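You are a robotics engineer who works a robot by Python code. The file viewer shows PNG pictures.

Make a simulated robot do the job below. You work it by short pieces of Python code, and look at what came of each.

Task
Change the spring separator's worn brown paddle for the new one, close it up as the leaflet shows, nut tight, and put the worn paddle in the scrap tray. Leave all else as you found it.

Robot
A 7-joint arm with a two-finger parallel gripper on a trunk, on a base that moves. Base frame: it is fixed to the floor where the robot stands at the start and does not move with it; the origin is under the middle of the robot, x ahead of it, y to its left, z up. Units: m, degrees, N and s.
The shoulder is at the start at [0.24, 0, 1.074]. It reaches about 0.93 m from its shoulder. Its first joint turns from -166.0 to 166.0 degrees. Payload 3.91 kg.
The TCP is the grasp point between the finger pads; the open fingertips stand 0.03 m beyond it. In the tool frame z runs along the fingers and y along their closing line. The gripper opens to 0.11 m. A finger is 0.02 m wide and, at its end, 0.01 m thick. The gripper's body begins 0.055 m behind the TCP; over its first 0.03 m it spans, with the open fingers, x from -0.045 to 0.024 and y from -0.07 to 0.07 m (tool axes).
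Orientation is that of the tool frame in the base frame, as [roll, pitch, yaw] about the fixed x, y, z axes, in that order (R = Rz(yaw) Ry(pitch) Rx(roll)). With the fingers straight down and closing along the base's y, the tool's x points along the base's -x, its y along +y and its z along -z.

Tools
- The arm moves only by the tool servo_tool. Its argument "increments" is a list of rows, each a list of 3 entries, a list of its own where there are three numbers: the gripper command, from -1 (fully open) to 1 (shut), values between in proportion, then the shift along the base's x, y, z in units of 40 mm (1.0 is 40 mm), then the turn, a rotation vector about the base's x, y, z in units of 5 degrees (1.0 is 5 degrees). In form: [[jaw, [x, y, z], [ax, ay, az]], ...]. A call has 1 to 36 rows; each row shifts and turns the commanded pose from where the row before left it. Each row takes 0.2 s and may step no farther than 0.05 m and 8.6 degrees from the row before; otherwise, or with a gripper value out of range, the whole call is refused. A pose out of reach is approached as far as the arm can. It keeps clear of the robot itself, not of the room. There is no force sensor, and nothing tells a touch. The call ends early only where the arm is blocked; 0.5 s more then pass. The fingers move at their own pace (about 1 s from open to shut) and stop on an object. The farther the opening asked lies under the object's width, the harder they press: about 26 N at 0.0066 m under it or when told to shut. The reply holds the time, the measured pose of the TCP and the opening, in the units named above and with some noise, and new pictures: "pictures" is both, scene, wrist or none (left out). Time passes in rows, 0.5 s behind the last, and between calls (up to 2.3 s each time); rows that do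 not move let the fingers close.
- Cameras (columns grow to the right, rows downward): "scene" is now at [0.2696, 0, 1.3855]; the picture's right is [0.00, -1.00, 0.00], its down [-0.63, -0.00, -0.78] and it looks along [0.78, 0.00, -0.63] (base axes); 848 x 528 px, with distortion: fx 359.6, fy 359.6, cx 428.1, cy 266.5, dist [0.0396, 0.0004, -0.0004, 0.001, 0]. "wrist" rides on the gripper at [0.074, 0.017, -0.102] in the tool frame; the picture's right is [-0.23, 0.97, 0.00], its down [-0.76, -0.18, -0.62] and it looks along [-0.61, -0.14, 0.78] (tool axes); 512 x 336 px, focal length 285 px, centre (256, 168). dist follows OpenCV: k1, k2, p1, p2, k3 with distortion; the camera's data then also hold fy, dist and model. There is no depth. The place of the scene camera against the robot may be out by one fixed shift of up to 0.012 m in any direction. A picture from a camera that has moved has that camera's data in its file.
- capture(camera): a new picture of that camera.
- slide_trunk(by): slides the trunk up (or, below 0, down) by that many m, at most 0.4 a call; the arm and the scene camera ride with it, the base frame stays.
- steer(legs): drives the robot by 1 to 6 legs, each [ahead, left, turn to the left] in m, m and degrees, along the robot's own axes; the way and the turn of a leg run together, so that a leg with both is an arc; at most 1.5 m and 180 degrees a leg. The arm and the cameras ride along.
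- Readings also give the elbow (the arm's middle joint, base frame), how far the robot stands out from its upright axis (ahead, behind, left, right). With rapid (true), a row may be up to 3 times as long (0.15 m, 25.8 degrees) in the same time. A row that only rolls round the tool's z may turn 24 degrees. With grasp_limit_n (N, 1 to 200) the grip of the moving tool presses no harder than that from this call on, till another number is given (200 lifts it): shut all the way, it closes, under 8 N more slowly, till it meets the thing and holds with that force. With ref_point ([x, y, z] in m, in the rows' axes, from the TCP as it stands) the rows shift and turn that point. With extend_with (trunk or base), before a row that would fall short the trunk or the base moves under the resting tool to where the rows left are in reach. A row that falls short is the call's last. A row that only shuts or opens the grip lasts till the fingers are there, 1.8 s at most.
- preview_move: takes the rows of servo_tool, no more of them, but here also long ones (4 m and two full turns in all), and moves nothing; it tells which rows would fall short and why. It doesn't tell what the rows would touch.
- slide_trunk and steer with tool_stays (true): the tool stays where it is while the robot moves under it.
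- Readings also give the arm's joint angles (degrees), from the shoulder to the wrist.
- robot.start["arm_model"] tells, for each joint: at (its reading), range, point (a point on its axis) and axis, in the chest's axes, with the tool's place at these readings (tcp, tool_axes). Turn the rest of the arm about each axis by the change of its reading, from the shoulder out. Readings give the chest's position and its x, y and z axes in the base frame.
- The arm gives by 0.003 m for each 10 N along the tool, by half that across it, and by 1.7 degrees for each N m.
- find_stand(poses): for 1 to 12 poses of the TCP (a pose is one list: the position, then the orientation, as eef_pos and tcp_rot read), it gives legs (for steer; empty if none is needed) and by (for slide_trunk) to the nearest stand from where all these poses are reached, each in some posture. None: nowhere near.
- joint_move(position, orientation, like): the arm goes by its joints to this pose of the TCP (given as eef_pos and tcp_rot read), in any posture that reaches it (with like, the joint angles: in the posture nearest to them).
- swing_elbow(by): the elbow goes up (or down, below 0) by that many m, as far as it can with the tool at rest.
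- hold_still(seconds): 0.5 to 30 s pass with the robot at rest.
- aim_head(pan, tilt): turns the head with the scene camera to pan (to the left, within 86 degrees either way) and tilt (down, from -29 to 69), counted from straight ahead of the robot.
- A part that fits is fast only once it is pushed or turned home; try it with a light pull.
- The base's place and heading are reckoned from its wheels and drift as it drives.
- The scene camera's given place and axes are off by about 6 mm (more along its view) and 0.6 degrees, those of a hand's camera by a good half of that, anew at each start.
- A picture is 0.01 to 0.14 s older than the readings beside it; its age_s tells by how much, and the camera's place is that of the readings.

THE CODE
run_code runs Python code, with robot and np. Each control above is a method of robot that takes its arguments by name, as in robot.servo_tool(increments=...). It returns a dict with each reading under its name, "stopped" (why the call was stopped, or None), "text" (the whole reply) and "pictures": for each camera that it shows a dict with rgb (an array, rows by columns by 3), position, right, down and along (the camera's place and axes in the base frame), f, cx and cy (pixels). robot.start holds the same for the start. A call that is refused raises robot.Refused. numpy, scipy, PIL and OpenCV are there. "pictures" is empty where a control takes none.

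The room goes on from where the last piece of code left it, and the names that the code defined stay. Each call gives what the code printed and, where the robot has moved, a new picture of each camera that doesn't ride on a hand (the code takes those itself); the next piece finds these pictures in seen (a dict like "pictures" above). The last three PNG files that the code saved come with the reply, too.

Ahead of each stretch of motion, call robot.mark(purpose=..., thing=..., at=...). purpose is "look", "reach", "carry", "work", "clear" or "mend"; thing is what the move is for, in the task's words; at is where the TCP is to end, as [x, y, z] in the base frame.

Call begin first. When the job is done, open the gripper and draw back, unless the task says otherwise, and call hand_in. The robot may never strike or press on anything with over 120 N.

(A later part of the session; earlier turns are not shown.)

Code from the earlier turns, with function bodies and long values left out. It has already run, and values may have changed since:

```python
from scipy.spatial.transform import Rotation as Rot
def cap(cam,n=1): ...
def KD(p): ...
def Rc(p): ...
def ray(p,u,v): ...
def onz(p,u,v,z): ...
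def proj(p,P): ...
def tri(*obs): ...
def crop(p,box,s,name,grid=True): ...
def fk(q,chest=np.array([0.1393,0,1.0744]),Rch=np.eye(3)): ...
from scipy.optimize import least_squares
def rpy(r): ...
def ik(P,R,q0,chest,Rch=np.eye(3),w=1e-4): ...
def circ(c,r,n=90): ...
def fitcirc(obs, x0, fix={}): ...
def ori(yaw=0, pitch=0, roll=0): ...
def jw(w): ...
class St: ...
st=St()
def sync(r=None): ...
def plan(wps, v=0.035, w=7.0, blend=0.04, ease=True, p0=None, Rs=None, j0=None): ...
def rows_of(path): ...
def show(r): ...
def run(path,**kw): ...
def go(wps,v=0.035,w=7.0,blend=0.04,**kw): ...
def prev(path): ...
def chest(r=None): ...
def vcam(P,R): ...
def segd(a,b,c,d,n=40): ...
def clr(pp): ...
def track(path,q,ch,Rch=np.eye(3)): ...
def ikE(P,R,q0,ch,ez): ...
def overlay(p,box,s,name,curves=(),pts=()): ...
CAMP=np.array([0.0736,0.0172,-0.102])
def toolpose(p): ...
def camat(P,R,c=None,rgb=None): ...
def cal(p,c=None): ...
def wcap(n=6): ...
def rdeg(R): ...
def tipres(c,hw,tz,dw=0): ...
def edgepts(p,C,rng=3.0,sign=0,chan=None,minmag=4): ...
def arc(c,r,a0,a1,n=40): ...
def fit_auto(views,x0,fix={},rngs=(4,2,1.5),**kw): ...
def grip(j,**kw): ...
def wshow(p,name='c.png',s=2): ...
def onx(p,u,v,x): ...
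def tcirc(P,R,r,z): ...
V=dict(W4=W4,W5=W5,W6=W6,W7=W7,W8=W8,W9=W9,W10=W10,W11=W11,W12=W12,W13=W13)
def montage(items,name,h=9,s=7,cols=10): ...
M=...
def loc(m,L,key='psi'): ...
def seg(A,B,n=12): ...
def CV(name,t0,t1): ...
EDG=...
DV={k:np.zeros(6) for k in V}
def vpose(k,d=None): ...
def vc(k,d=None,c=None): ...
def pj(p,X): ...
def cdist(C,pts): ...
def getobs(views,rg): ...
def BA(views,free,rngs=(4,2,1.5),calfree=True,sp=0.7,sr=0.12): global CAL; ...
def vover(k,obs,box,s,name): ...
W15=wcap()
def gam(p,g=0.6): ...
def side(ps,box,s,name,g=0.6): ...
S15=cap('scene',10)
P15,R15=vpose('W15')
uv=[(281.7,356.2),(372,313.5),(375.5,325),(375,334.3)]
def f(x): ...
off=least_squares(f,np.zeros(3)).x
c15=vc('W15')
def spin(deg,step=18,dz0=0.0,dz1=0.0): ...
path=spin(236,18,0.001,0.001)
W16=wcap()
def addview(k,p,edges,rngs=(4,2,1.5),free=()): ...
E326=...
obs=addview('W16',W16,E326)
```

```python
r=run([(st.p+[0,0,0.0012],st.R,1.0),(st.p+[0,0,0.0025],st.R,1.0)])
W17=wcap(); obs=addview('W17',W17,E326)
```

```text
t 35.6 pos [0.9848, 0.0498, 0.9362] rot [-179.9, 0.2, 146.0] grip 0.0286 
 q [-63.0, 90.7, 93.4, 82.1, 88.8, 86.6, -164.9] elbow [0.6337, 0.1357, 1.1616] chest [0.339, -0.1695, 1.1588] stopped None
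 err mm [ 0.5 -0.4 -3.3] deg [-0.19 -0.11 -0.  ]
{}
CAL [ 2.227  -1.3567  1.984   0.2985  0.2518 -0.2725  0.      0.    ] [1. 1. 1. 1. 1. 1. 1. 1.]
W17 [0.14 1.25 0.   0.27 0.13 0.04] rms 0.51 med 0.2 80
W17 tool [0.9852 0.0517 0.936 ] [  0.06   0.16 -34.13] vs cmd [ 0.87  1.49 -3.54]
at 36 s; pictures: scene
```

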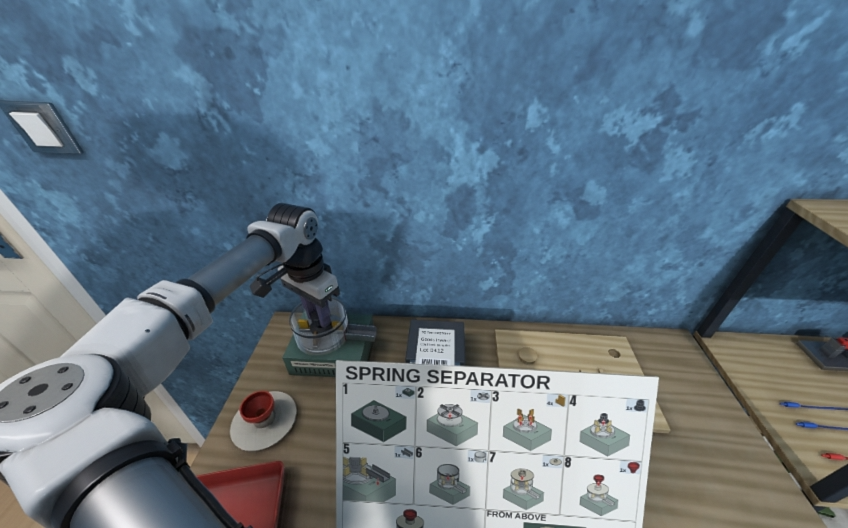

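```python
p=st.p+[0,0,-0.0032]
r=run([(p,st.R,1.0),(p,st.R,jw(0.042))])
r=run(spin(-329,22))
r=grip(1.0)
W18=wcap(); obs=addview('W18',W18,EDG['W14'])
r=run(spin(329,20,0.0015,0.0015))
W19=wcap(); obs=addview('W19',W19,E326); wshow(W19,'b.png'); side([W18,W19],(210,60,315,200),7,'a.png')
```

```text
t 36.5 pos [0.9857, 0.0536, 0.9365] rot [-179.9, 0.2, 146.0] grip 0.0424 
 q [-63.0, 90.6, 93.4, 81.9, 88.8, 86.6, -164.7] elbow [0.6337, 0.1357, 1.1616] chest [0.3386, -0.1695, 1.1591] stopped None
 err mm [1.4 3.4 0.2] deg [-0.19 -0.11 -0.  ]
t 40.4 pos [0.9845, 0.0515, 0.9359] rot [-179.9, 0.2, 176.8] grip 0.0424 
 q [-63.0, 90.4, 92.8, 82.1, 89.2, 87.1, 164.1] elbow [0.6329, 0.1362, 1.1588] chest [0.3384, -0.1679, 1.1579] stopped None
 err mm [ 0.2  1.3 -0.4] deg [-0.11 -0.19 -0.2 ]
t 41.4 pos [0.9844, 0.0516, 0.9357] rot [179.9, 0.2, 177.4] grip 0.0285 
 q [-63.0, 90.5, 92.9, 82.3, 89.4, 87.1, 163.5] elbow [0.6329, 0.1362, 1.1588] chest [0.3384, -0.1678, 1.1579] stopped None
 err mm [ 0.1  1.4 -0.6] deg [ 0.09 -0.2   0.4 ]
{}
CAL [ 2.227  -1.3567  1.984   0.2985  0.2518 -0.2725  0.      0.    ] [1. 1. 1. 1. 1. 1. 1. 1.]
W18 [ 0.09  0.11 -0.17  0.04  0.   -0.15] rms 0.5 med 0.25 66
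W18 tool [0.9851 0.0512 0.936 ] [ 0.29 -0.19 -2.92] vs cmd [ 0.84  1.01 -0.3 ]
t 45.6 pos [0.9846, 0.0506, 0.9377] rot [179.9, 0.1, 146.3] grip 0.0285 
 q [-63.0, 92.1, 94.5, 82.4, 87.4, 85.6, -165.4] elbow [0.6342, 0.135, 1.1667] chest [0.3387, -0.1678, 1.1576] stopped None
 err mm [ 0.3  0.4 -1.6] deg [ 0.03 -0.14  0.3 ]
{}
CAL [ 2.227  -1.3567  1.984   0.2985  0.2518 -0.2725  0.      0.    ] [1. 1. 1. 1. 1. 1. 1. 1.]
W19 [ 0.36 -0.58  0.41  0.18  0.09  0.01] rms 0.54 med 0.18 81
W19 tool [0.9854 0.0514 0.9371] [  0.28   0.02 -33.85] vs cmd [ 1.06  1.19 -2.24]
cam-derived [0.985  0.052  0.9366] [  0.13  -0.12 -33.86]  vs cmd mm [ 0.7  1.8 -2.7]
at 46 s; pictures: scene, b.png, a.png
```

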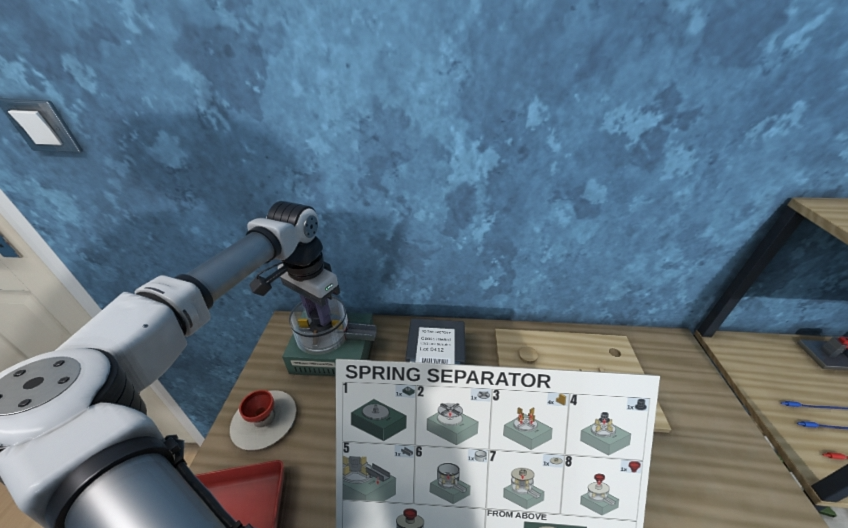

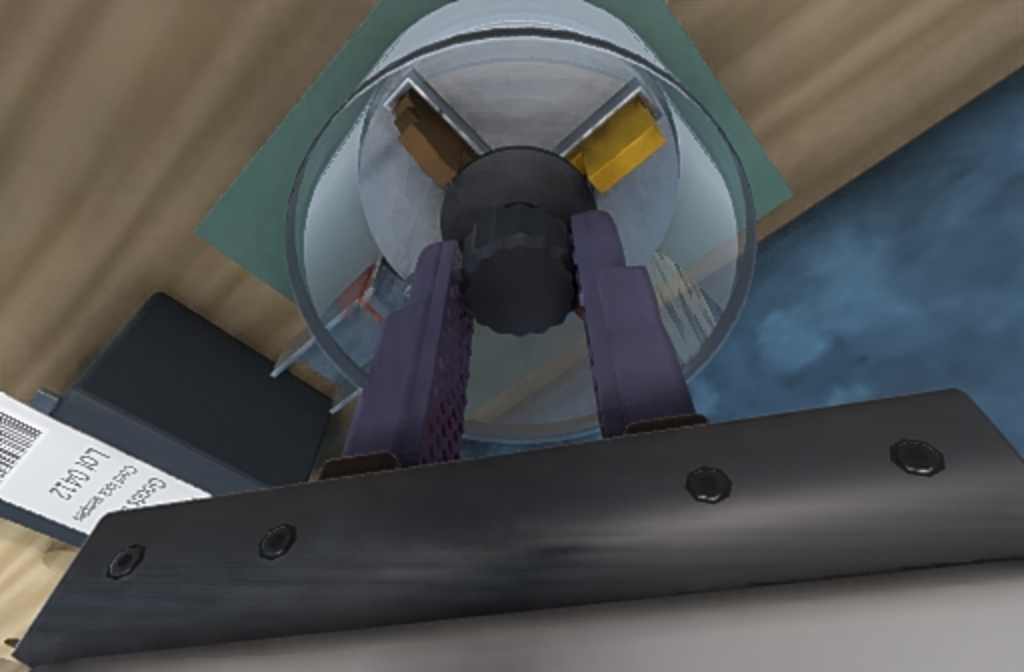

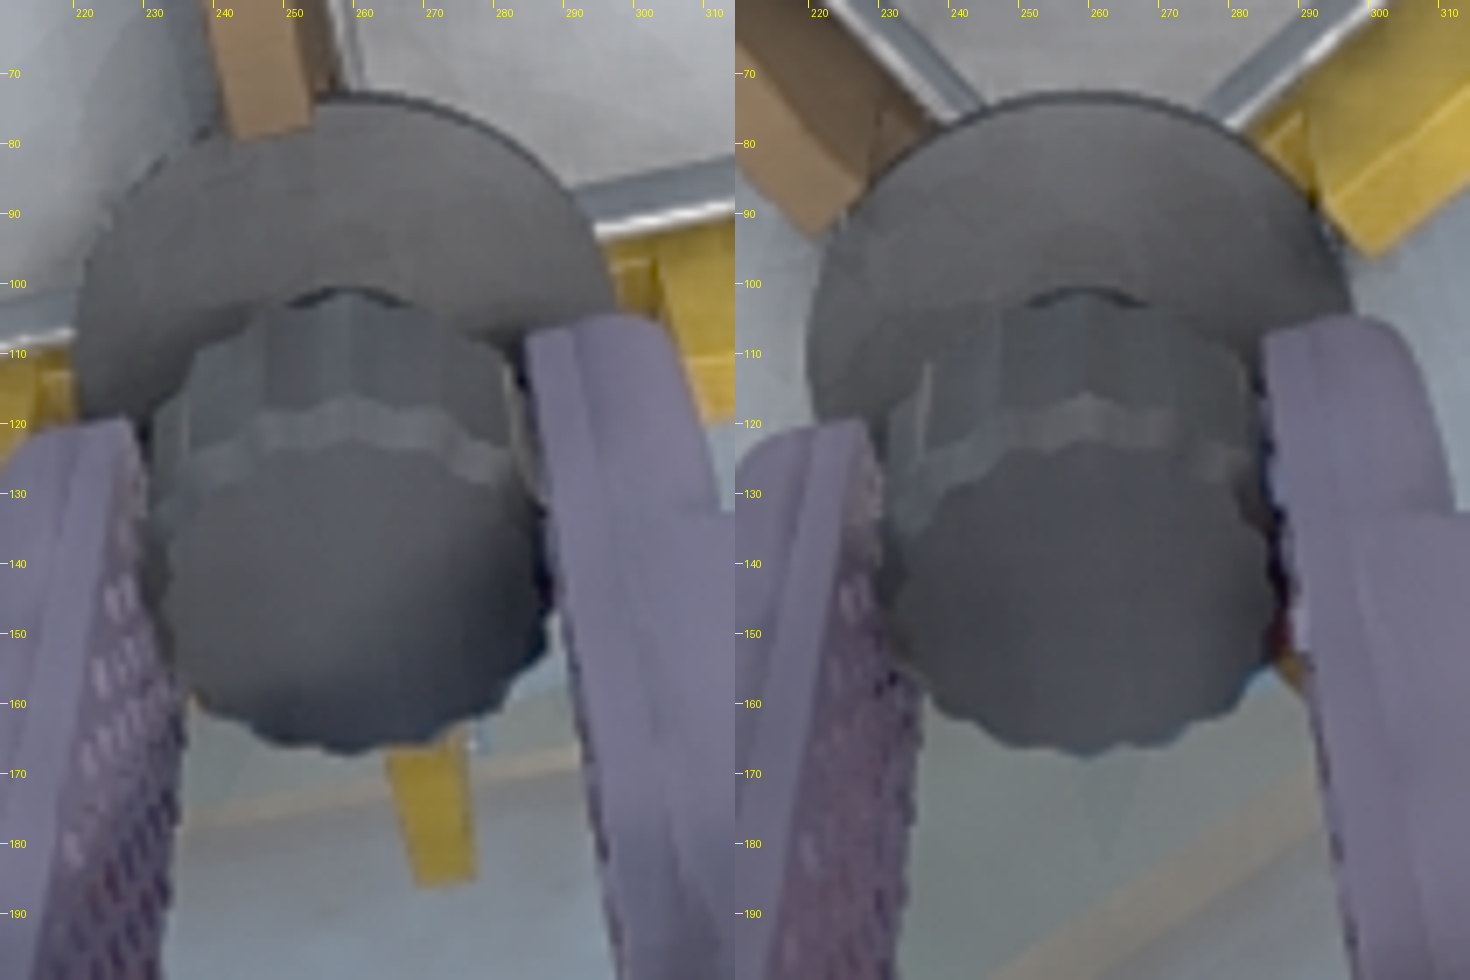

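```python
TURN=655
def unscrew_stroke(relief,name):
    global TURN
    p=st.p+[0,0,-relief]
    run([(p,st.R,1.0),(p,st.R,jw(0.042))]+[(p,R_,jw(0.042)) for _,R_,_ in spin(-329,22)]+[(p,Rot.from_euler('z',-329,degrees=True).as_matrix()@st.R,1.0)])
    a=wcap(4); addview(name+'a',a,EDG['W14'],rngs=(4,1.5))
    run(spin(329,20,0.0015,0.0015)); TURN+=329
    b=wcap(4); addview(name+'b',b,E326,rngs=(4,2,1.5)); wshow(b,'b.png'); side([a,b],(210,60,315,200),7,'a.png'); print('TURN',TURN)
unscrew_stroke(0.0019,'U3')
```

```text
t 51.1 pos [0.985, 0.0509, 0.9379] rot [-179.9, 0.0, 176.9] grip 0.0285 
 q [-62.9, 90.3, 92.6, 81.9, 89.3, 87.5, 164.0] elbow [0.6343, 0.1329, 1.1571] chest [0.3384, -0.168, 1.1583] stopped None
 err mm [0.7 0.7 0.5] deg [-0.1   0.01 -0.1 ]
{}
CAL [ 2.227  -1.3567  1.984   0.2985  0.2518 -0.2725  0.      0.    ] [1. 1. 1. 1. 1. 1. 1. 1.]
U3a [-0.44 -0.37  0.34  0.04  0.01 -0.2 ] rms 0.42 med 0.16 66
U3a tool [0.9854 0.0515 0.9374] [-0.06 -0.06 -3.18] vs cmd [ 1.07  1.34 -0.04]
t 55.3 pos [0.9849, 0.0503, 0.9388] rot [-179.9, 0.2, 146.3] grip 0.0285 
 q [-63.0, 91.2, 93.8, 82.3, 88.3, 86.2, -165.4] elbow [0.633, 0.1396, 1.1664] chest [0.338, -0.1685, 1.161] stopped None
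 err mm [ 0.6  0.1 -1.6] deg [-0.19 -0.11  0.3 ]
{}
CAL [ 2.227  -1.3567  1.984   0.2985  0.2518 -0.2725  0.      0.    ] [1. 1. 1. 1. 1. 1. 1. 1.]
U3b [-0.2   0.38 -1.02  0.25  0.17  0.01] rms 0.5 med 0.21 81
U3b tool [0.9854 0.0513 0.9385] [  0.24   0.07 -33.76] vs cmd [ 1.14  1.07 -1.86]
cam-derived [0.9856 0.0509 0.9396] [  0.05  -0.17 -33.76]  vs cmd mm [ 1.3  0.7 -0.8]
TURN 984
at 55 s; pictures: scene, b.png, a.png
```

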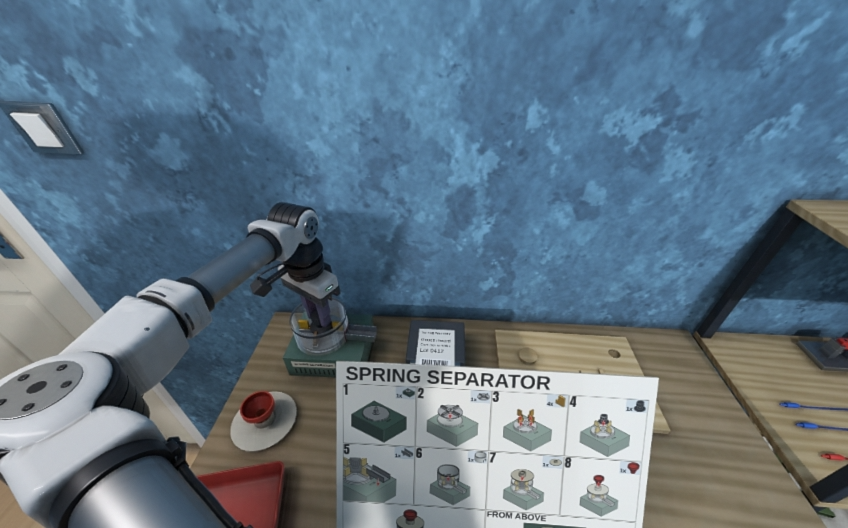

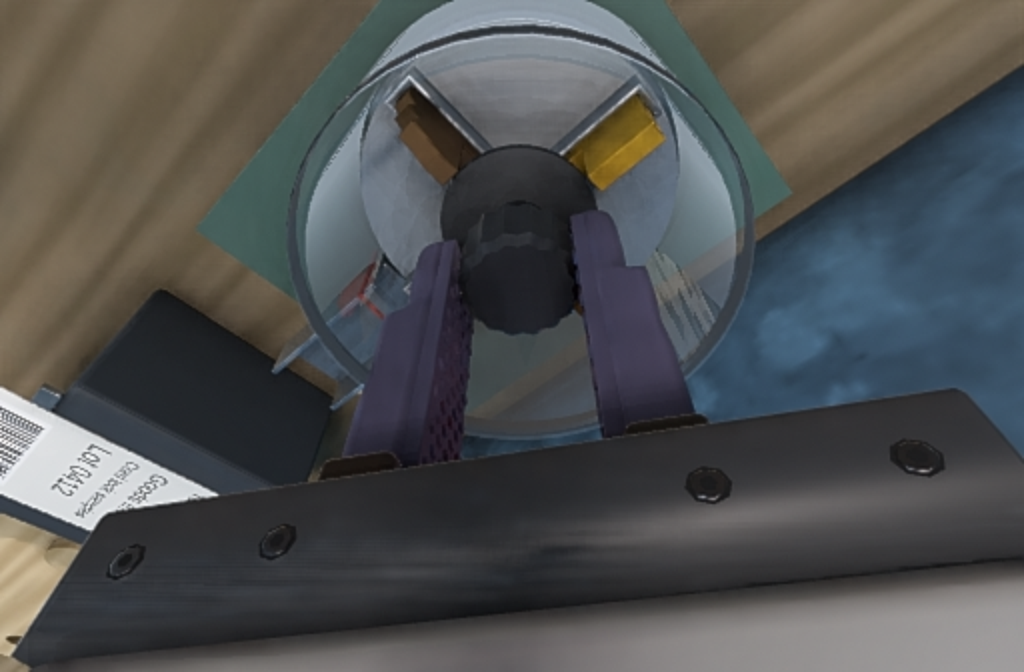

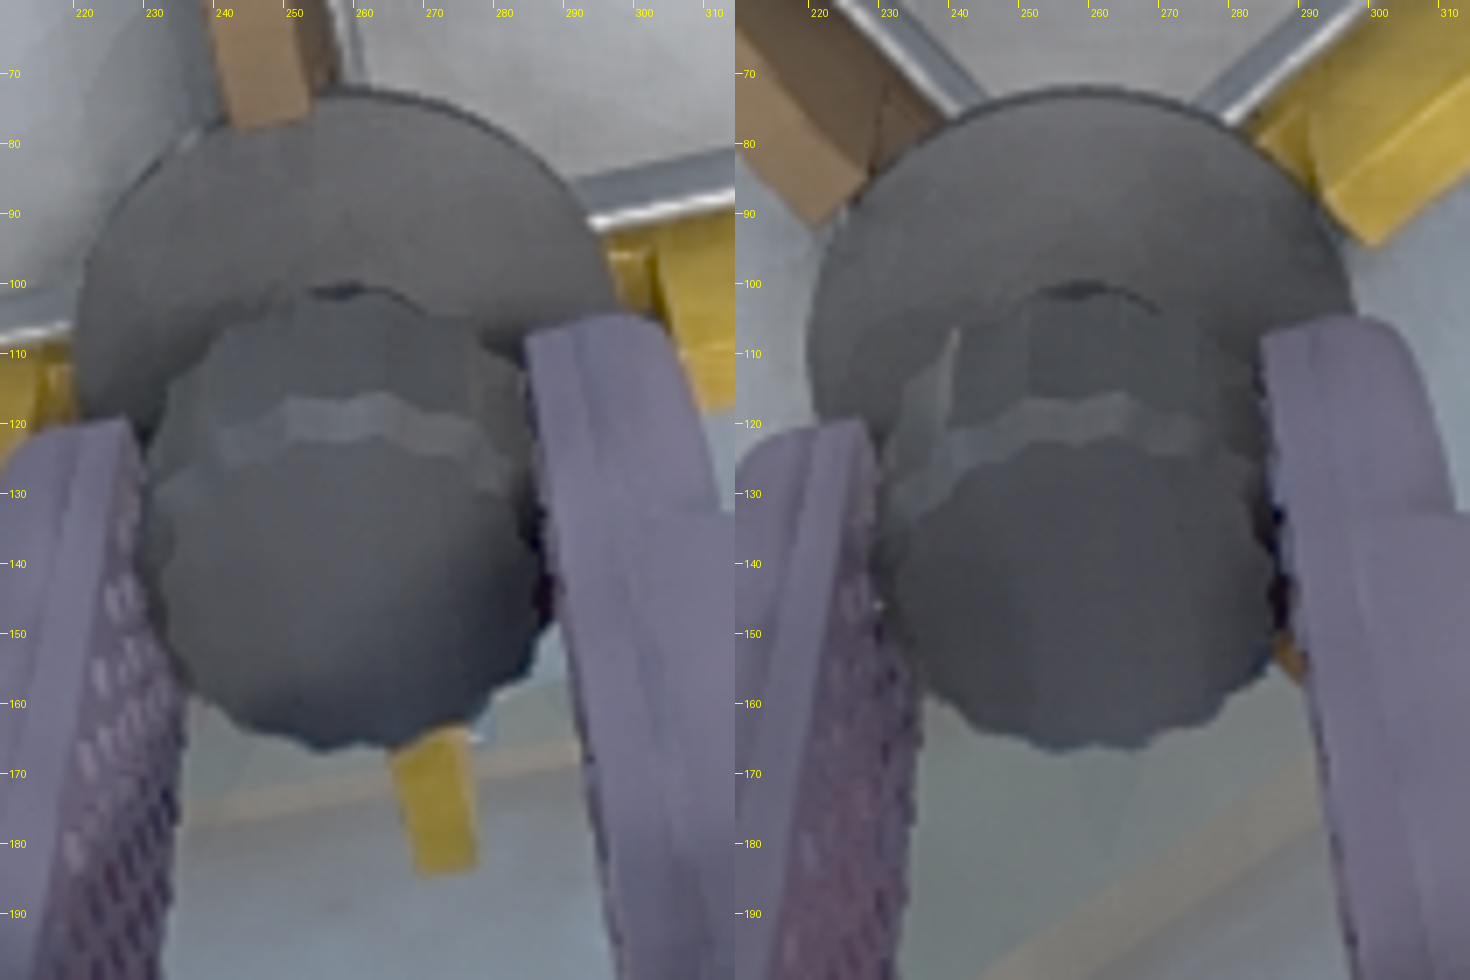

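```python
unscrew_stroke(0.0019,'U4')
```

```text
t 60.7 pos [0.9852, 0.0507, 0.9392] rot [-179.9, 0.2, 177.4] grip 0.0285 
 q [-63.0, 90.6, 92.8, 82.0, 89.0, 87.1, 163.6] elbow [0.6311, 0.1367, 1.1592] chest [0.3378, -0.1691, 1.1582] stopped None
 err mm [0.9 0.5 0.7] deg [-0.11 -0.19  0.4 ]
{}
CAL [ 2.227  -1.3567  1.984   0.2985  0.2518 -0.2725  0.      0.    ] [1. 1. 1. 1. 1. 1. 1. 1.]
U4a [-0.01 -1.04 -1.04  0.02 -0.02 -0.28] rms 0.51 med 0.25 66
U4a tool [0.9856 0.0515 0.9389] [-0.09 -0.07 -2.78] vs cmd [1.34 1.26 0.35]
t 64.9 pos [0.9847, 0.0503, 0.9392] rot [-179.9, 0.1, 146.2] grip 0.0285 
 q [-62.8, 91.8, 94.1, 82.0, 87.5, 86.1, -165.2] elbow [0.6354, 0.1334, 1.1688] chest [0.338, -0.1689, 1.1584] stopped None
 err mm [ 0.4  0.1 -2.3] deg [-0.14 -0.03  0.2 ]
{}
CAL [ 2.227  -1.3567  1.984   0.2985  0.2518 -0.2725  0.      0.    ] [1. 1. 1. 1. 1. 1. 1. 1.]
U4b [-0.04  0.32  0.24  0.19  0.09 -0.08] rms 0.46 med 0.14 80
U4b tool [0.9857 0.0513 0.9401] [  0.08   0.09 -33.81] vs cmd [ 1.36  1.09 -1.35]
cam-derived [0.9857 0.051  0.9399] [ -0.08  -0.05 -33.73]  vs cmd mm [ 1.4  0.8 -1.6]
TURN 1313
at 65 s; pictures: scene, b.png, a.png
```

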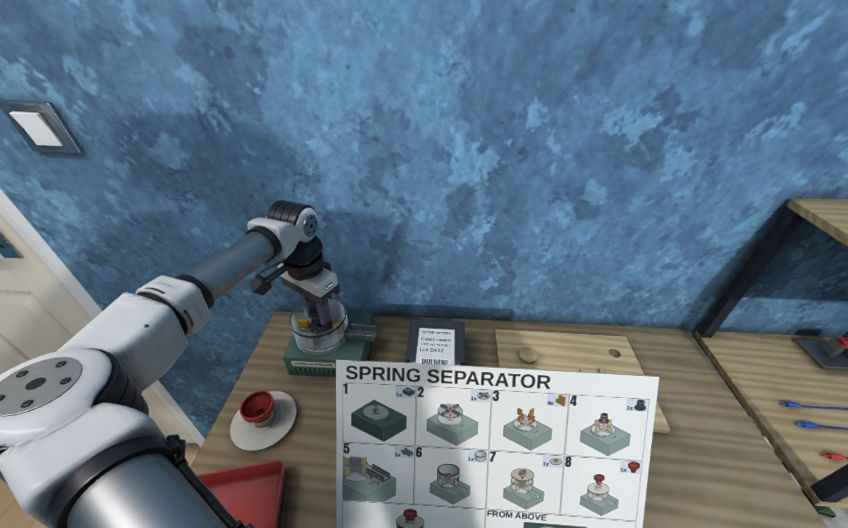

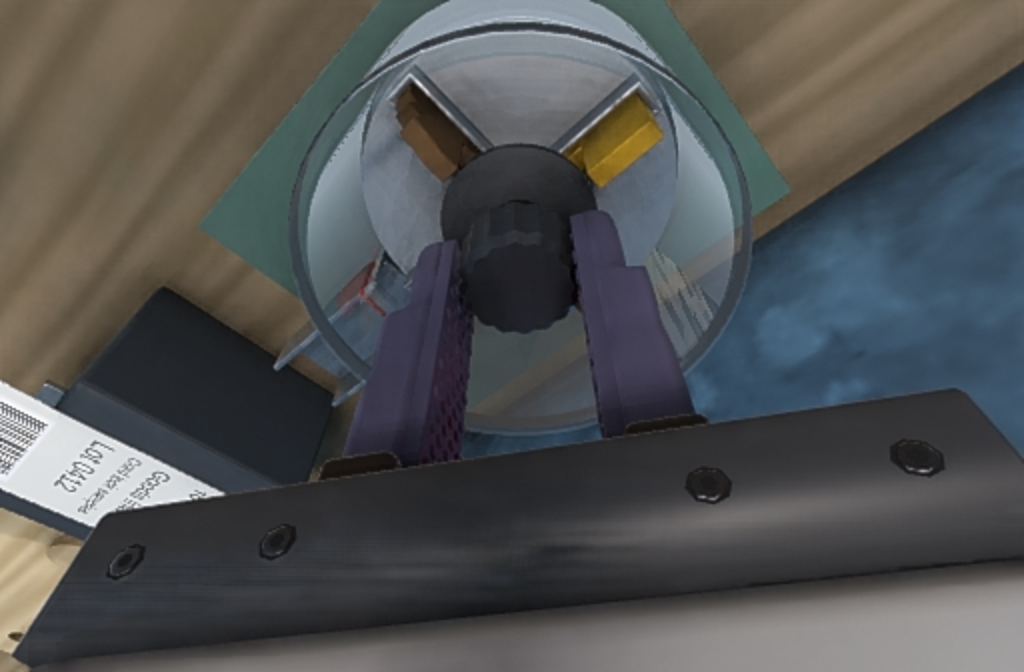

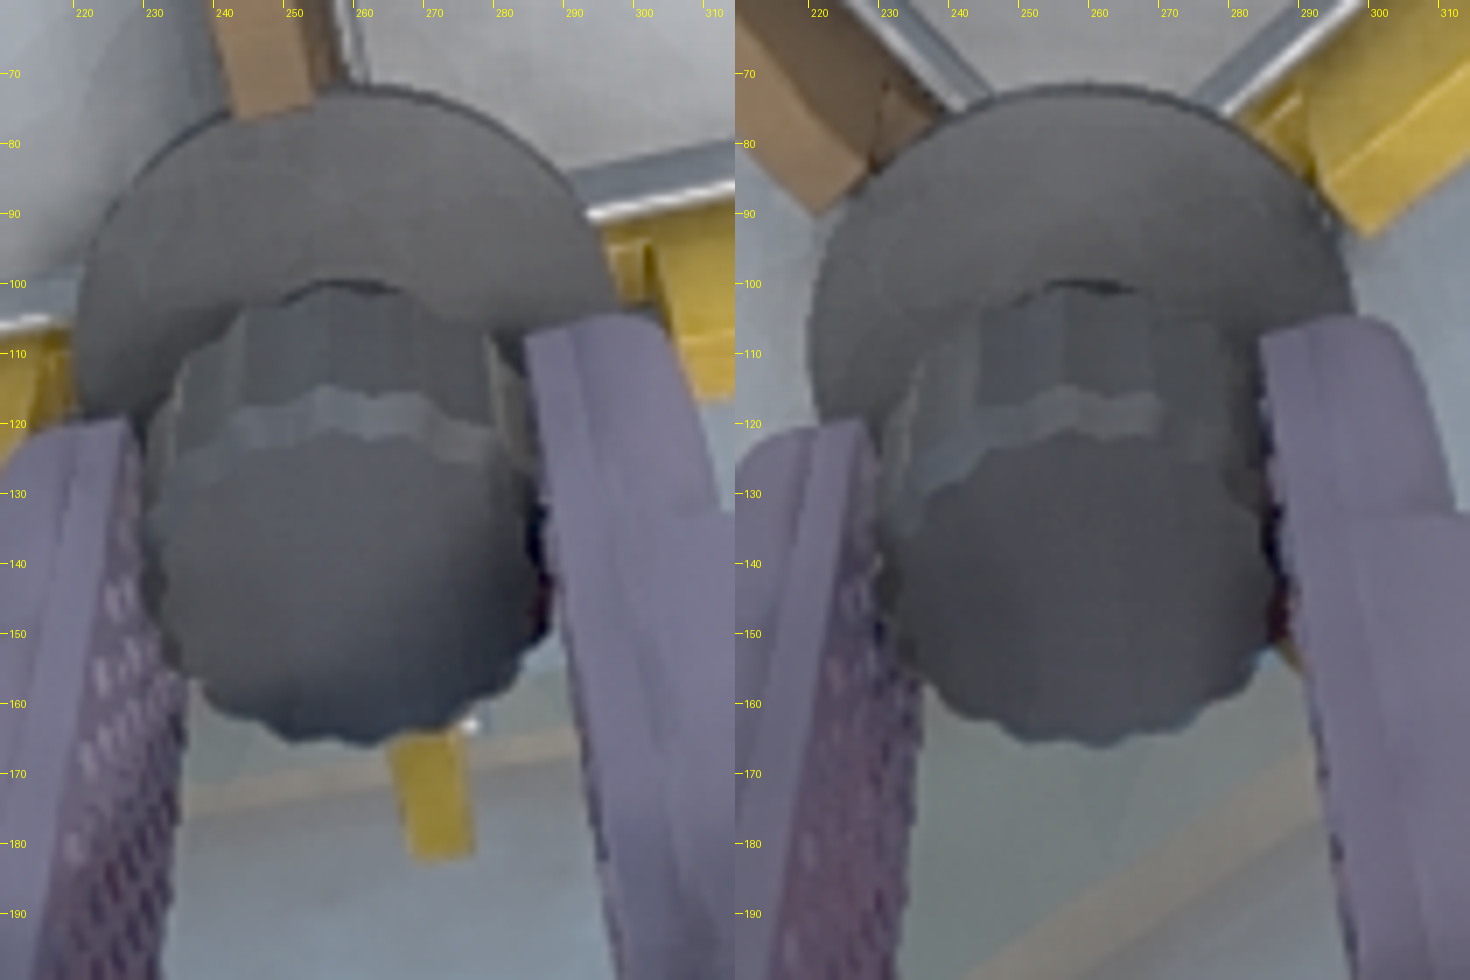

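```python
def unscrew_stroke(relief,name,lift=0.0018):
    global TURN
    p=st.p+[0,0,-relief]
    run([(p,st.R,1.0),(p,st.R,jw(0.042))]+[(p,R_,jw(0.042)) for _,R_,_ in spin(-329,22)]+[(p,Rot.from_euler('z',-329,degrees=True).as_matrix()@st.R,1.0)])
    a=wcap(4); addview(name+'a',a,EDG['W14'],rngs=(4,1.5))
    run(spin(329,20,lift,lift)); TURN+=329
    b=wcap(4); addview(name+'b',b,E326,rngs=(4,2,1.5)); wshow(b,'b.png'); print('TURN',TURN)
unscrew_stroke(0.0026,'U5')
```

```text
t 70.6 pos [0.9843, 0.0514, 0.9408] rot [179.8, 0.2, 177.2] grip 0.0284 
 q [-63.0, 90.5, 92.5, 82.3, 89.4, 87.4, 163.6] elbow [0.6317, 0.1336, 1.1612] chest [0.3376, -0.1688, 1.1579] stopped None
 err mm [0.  1.2 1.9] deg [ 0.19 -0.21  0.2 ]
{}
CAL [ 2.227  -1.3567  1.984   0.2985  0.2518 -0.2725  0.      0.    ] [1. 1. 1. 1. 1. 1. 1. 1.]
U5a [ 0.18  0.19  0.06  0.1   0.05 -0.22] rms 0.47 med 0.19 66
U5a tool [0.9854 0.0513 0.9389] [ 0.27 -0.13 -3.04] vs cmd [1.07 1.08 0.03]
t 74.9 pos [0.9868, 0.051, 0.9418] rot [179.8, 0.0, 146.3] grip 0.0284 
 q [-62.8, 92.5, 94.8, 82.1, 87.0, 85.6, -165.4] elbow [0.6343, 0.1344, 1.1711] chest [0.338, -0.1682, 1.1599] stopped None
 err mm [ 2.5  0.8 -0.7] deg [ 0.17 -0.11  0.3 ]
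{}
CAL [ 2.227  -1.3567  1.984   0.2985  0.2518 -0.2725  0.      0.    ] [1. 1. 1. 1. 1. 1. 1. 1.]
U5b [ 1.66 -0.97 -0.38  0.16  0.11 -0.07] rms 0.48 med 0.18 79
U5b tool [0.9856 0.0517 0.9416] [  0.36   0.14 -33.72] vs cmd [ 1.34  1.51 -0.91]
cam-derived [0.984  0.0527 0.942 ] [  0.24  -0.02 -33.65]  vs cmd mm [-0.3  2.5 -0.5]
TURN 1642
at 75 s; pictures: scene, b.png
```

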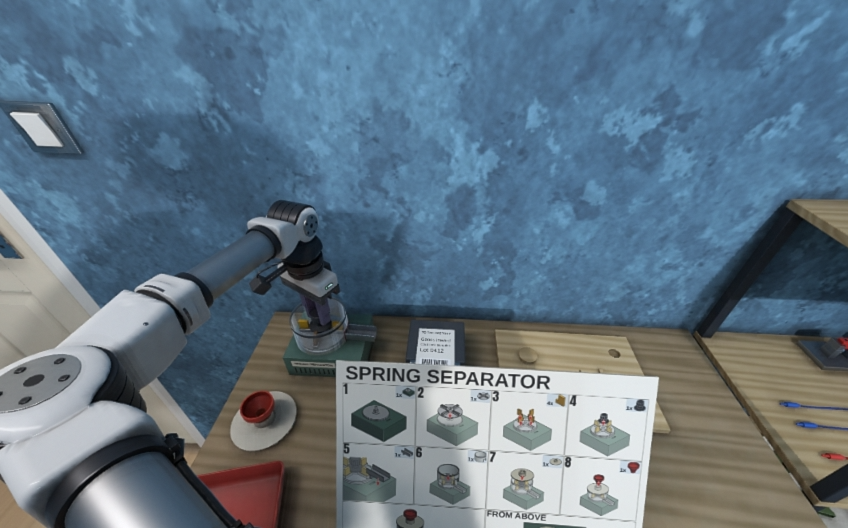

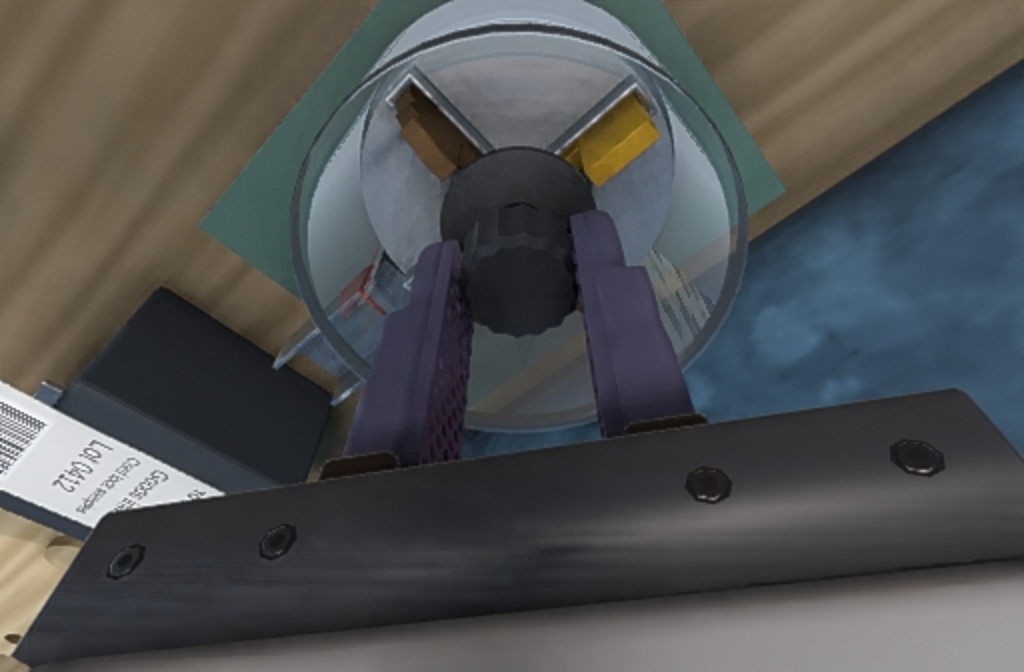

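```python
NUT_FREE=(st.p.copy(),st.R.copy())
robot.mark(purpose='carry',thing='nut',at=[0.865,0.02,0.86])
r=run([(st.p+[0,0,d],st.R,1.0) for d in (0.001,0.003,0.005,0.007)])
W20=wcap(); obs=addview('W20',W20,E326); wshow(W20,'b.png')
```

```text
t 76.0 pos [0.9845, 0.0511, 0.9508] rot [179.8, 0.1, 146.2] grip 0.0284 
 q [-62.9, 93.0, 94.3, 82.2, 86.5, 86.1, -165.3] elbow [0.6339, 0.1369, 1.1758] chest [0.3379, -0.1682, 1.16] stopped None
 err mm [0.2 0.9 1.3] deg [ 0.11 -0.19  0.2 ]
{}
CAL [ 2.227  -1.3567  1.984   0.2985  0.2518 -0.2725  0.      0.    ] [1. 1. 1. 1. 1. 1. 1. 1.]
W20 [-0.37 -0.38 -0.44  0.2   0.08 -0.05] rms 0.51 med 0.14 78
W20 tool [0.9857 0.0516 0.9488] [  0.3    0.09 -33.81] vs cmd [ 1.41  1.41 -0.67]
cam-derived [0.9861 0.052  0.9493] [  0.13  -0.05 -33.76]  vs cmd mm [ 1.8  1.8 -0.2]
at 76 s; pictures: scene, b.png
```

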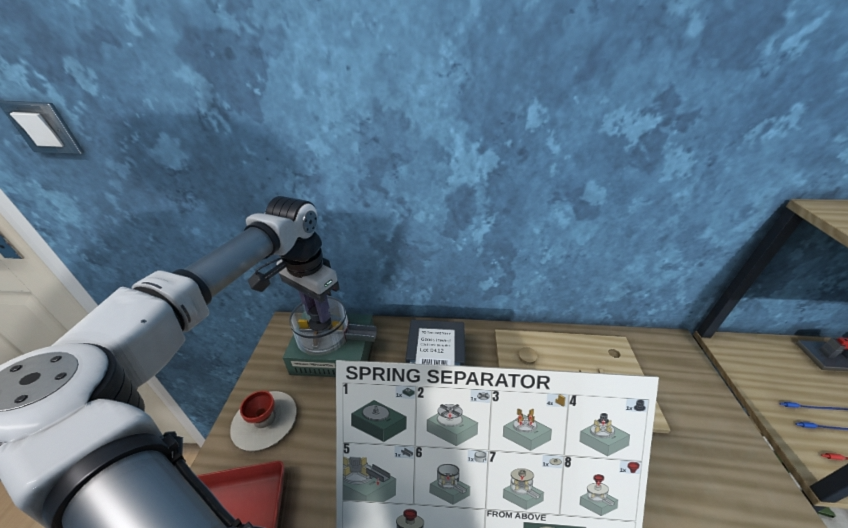

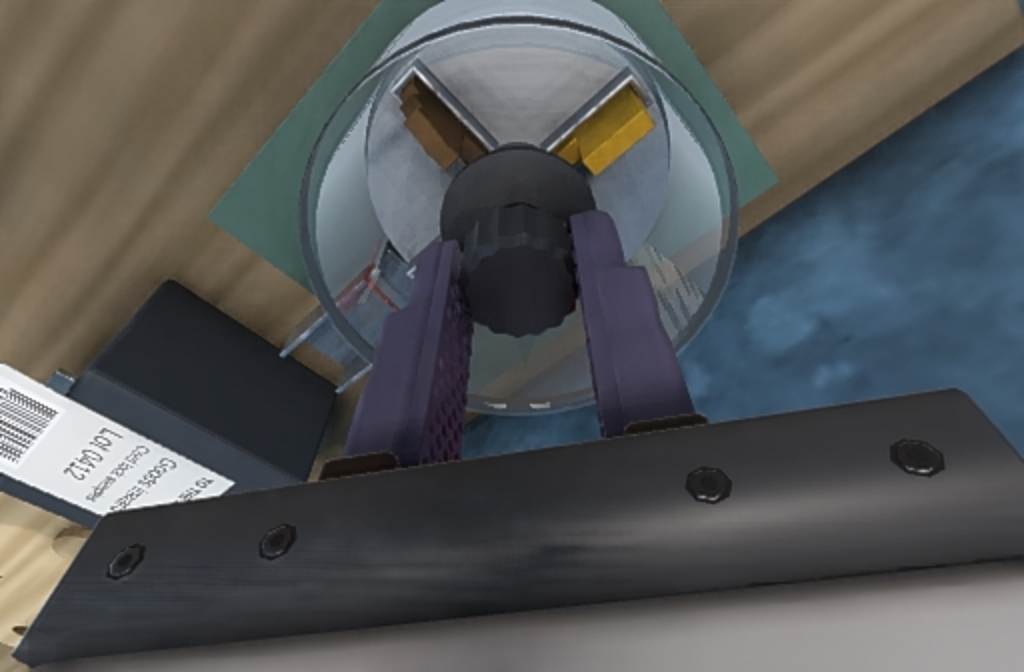

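```python
def yawpath(keys,p0,yaw0,j0):
    # keys: (pos,yaw,jaw,nrows); linear pieces, lightly smoothed
    A=[np.r_[p0,yaw0,j0]]
    for P,y,j,n in keys:
        B=np.r_[P,y,j];A0=A[-1];A+=[A0+(B-A0)*(i+1)/n for i in range(n)]
    A=np.array([A[0]]+A+[A[-1]]*2);S=0.25*A[:-2]+0.5*A[1:-1]+0.25*A[2:]
    return [(a[:3],ori(a[3]),float(np.clip(a[4],-1,1))) for a in S]
x0,y0=st.p[:2]
path=yawpath([((x0,y0,0.997),326,1,4),((0.895,0.043,0.997),2,1,17),((0.864,0.039,0.975),2,1,2),((0.864,0.039,0.862),2,1,5)],st.p,326,1)
print(len(path),np.abs(np.array([x[2] for x in rows_of(path)])).max()*5)
r=run(path,rapid=True)
W21=wcap(); wshow(W21,'b.png')
```

```text
30 19.05882352941181
t 82.5 pos [0.8642, 0.0401, 0.8615] rot [179.9, 0.2, -177.5] grip 0.0284 
 q [-80.8, 81.6, 97.0, 107.6, 100.2, 85.8, 149.8] elbow [0.5298, 0.1743, 1.101] chest [0.3389, -0.1682, 1.1549] stopped None
 err mm [ 0.2  1.1 -0.5] deg [ 0.11 -0.2   0.5 ]
cam-derived [0.8642 0.0404 0.8619] [ 0.1  -0.18  2.53]  vs cmd mm [ 0.2  1.4 -0.1]
at 82 s; pictures: scene, b.png
```

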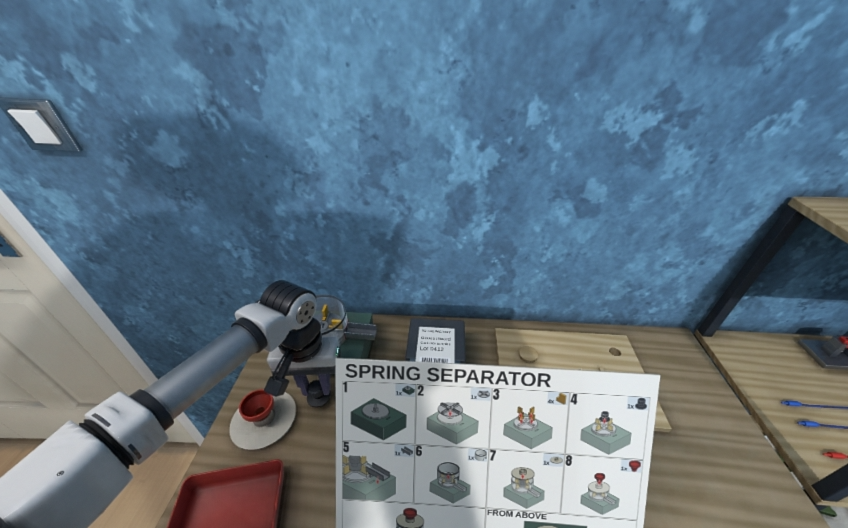

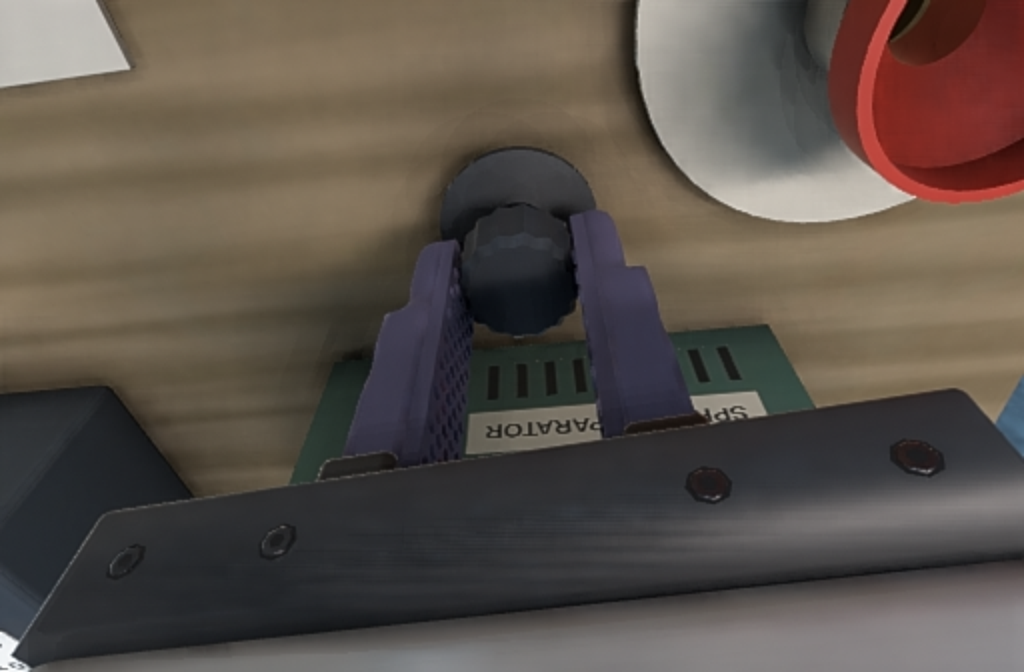

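```python
r=go([((0.864,0.039,0.8485),)],v=0.005)
W22=wcap(); wshow(W22,'b.png')
E_T=[('frv',.803,.84),('fb',-.092,-.083),('fb',.032,.06),('flv',.803,.825)]
obs=addview('W21',W21,E_T);obs=addview('W22',W22,E_T)
```

```text
t 83.7 pos [0.8641, 0.0402, 0.8497] rot [179.8, 0.2, -177.5] grip 0.0284 
 q [-80.6, 80.9, 98.2, 107.1, 101.4, 84.9, 149.8] elbow [0.5306, 0.1765, 1.0924] chest [0.3387, -0.1682, 1.155] stopped None
 err mm [0.1 1.2 1.2] deg [ 0.21 -0.19  0.5 ]
cam-derived [0.8637 0.0398 0.8499] [ 0.14 -0.14  2.67]  vs cmd mm [-0.3  0.8  1.4]
{}
CAL [ 2.227  -1.3567  1.984   0.2985  0.2518 -0.2725  0.      0.    ] [1. 1. 1. 1. 1. 1. 1. 1.]
W21 [-0.74  0.26 -0.79 -0.02  0.02  0.02] rms 0.19 med 0.15 37
W21 tool [0.8635 0.0406 0.8611] [ 0.08 -0.16  2.55] vs cmd [-0.54  1.62 12.62]
{}
CAL [ 2.227  -1.3567  1.984   0.2985  0.2518 -0.2725  0.      0.    ] [1. 1. 1. 1. 1. 1. 1. 1.]
W22 [-0.21  0.03 -0.86  0.05 -0.   -0.03] rms 0.23 med 0.15 38
W22 tool [0.8635 0.0398 0.8491] [ 0.18 -0.15  2.64] vs cmd [-0.54  0.83  0.59]
at 84 s; pictures: scene, b.png
```

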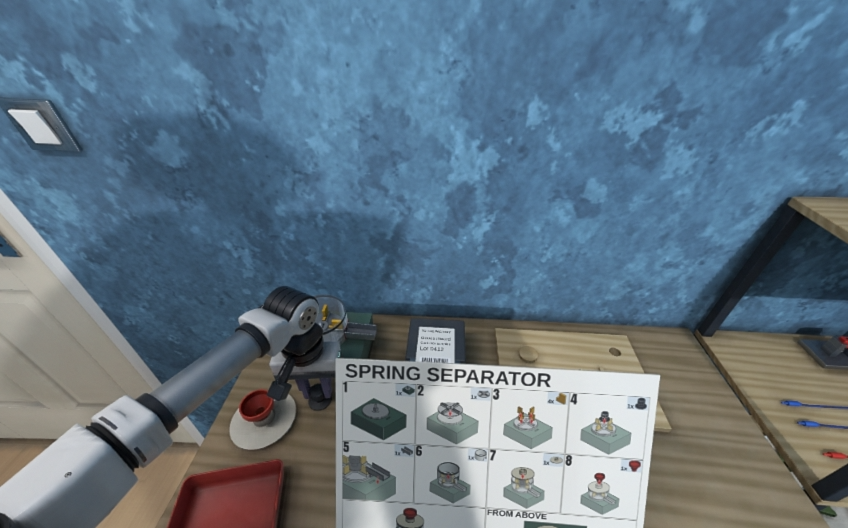

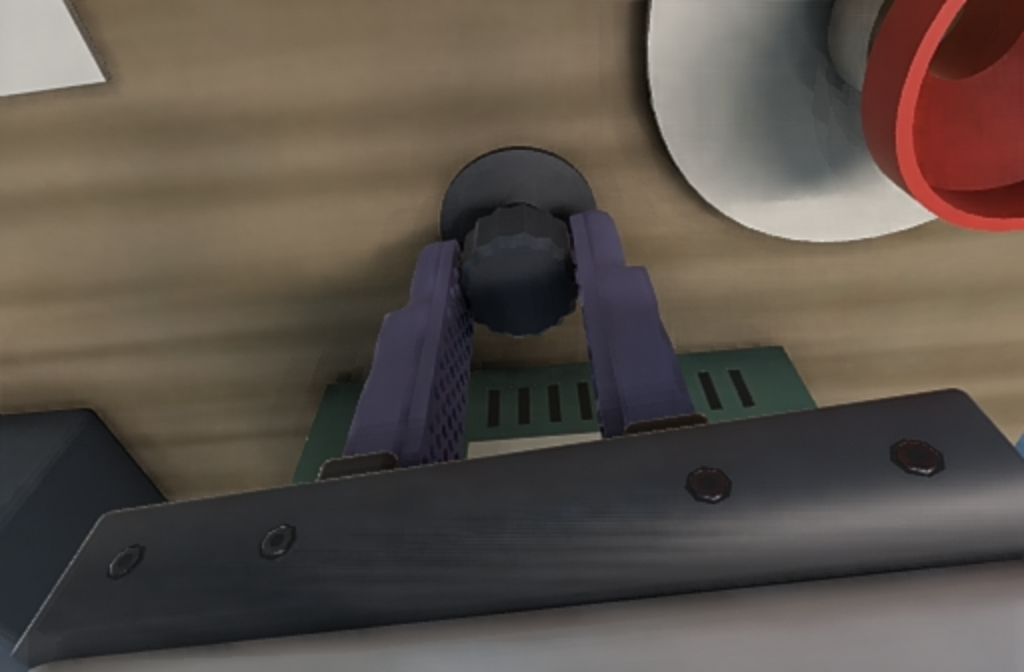

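```python
tc=camat(np.zeros(3),np.eye(3))
print('finger outline (tool frame, w=0.0284):',[onx(tc,u,v,0.0097).round(4).tolist() for u,v in [(285,107.5),(301,105),(312,132.5),(323,133),(329,148),(345,207)]])
NUT_DOWN=(st.p.copy(),st.R.copy(),vpose('W22'))
robot.mark(purpose='clear',thing='nut',at=[0.864,0.039,0.93])
r=grip(jw(0.044)); W23=wcap(); wshow(W23,'a.png')
PG=loc(M,[(-0.0335,0,0.913)],'rpsi')[0];print(PG)
robot.mark(purpose='reach',thing='worn brown paddle',at=PG.round(4).tolist())
r=go([((0.864,0.039,0.9),None,jw(0.044)),((0.872,0.04,0.975),ori(0),jw(0.034)),((PG[0]-0.001,PG[1]-0.001,0.968),ori(-3.7),jw(0.017))],v=0.028,blend=0.03)
W24=wcap(); wshow(W24,'b.png',3)
```

```text
finger outline (tool frame, w=0.0284): [[0.0097, 0.015, 0.0297], [0.0097, 0.0229, 0.029], [0.0097, 0.0244, 0.0027], [0.0097, 0.0286, 0.0007], [0.0097, 0.0289, -0.0102], [0.0097, 0.0277, -0.0408]]
t 84.5 pos [0.8645, 0.0417, 0.8482] rot [179.8, 0.1, -177.5] grip 0.0444 
 q [-80.6, 80.9, 98.4, 107.1, 101.5, 84.8, 149.8] elbow [0.5306, 0.1765, 1.0924] chest [0.3388, -0.1682, 1.1548] stopped None
 err mm [ 0.5  2.7 -0.3] deg [ 0.2  -0.09  0.5 ]
cam-derived [0.8645 0.0394 0.8488] [ 0.17 -0.05  2.59]  vs cmd mm [0.5 0.4 0.3]
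[0.952  0.0533 0.913 ]
t 87.6 pos [0.9517, 0.055, 0.9678] rot [179.7, 0.2, 176.5] grip 0.0176 
 q [-68.3, 89.7, 87.7, 89.8, 90.7, 92.3, 161.8] elbow [0.6073, 0.1523, 1.1573] chest [0.3383, -0.1693, 1.1579] stopped None
 err mm [ 0.7  2.7 -0.2] deg [ 0.29 -0.22  0.2 ]
cam-derived [0.9521 0.0546 0.9663] [ 0.3  -0.14 -3.39]  vs cmd mm [ 1.1  2.3 -1.7]
at 88 s; pictures: scene, a.png, b.png
```

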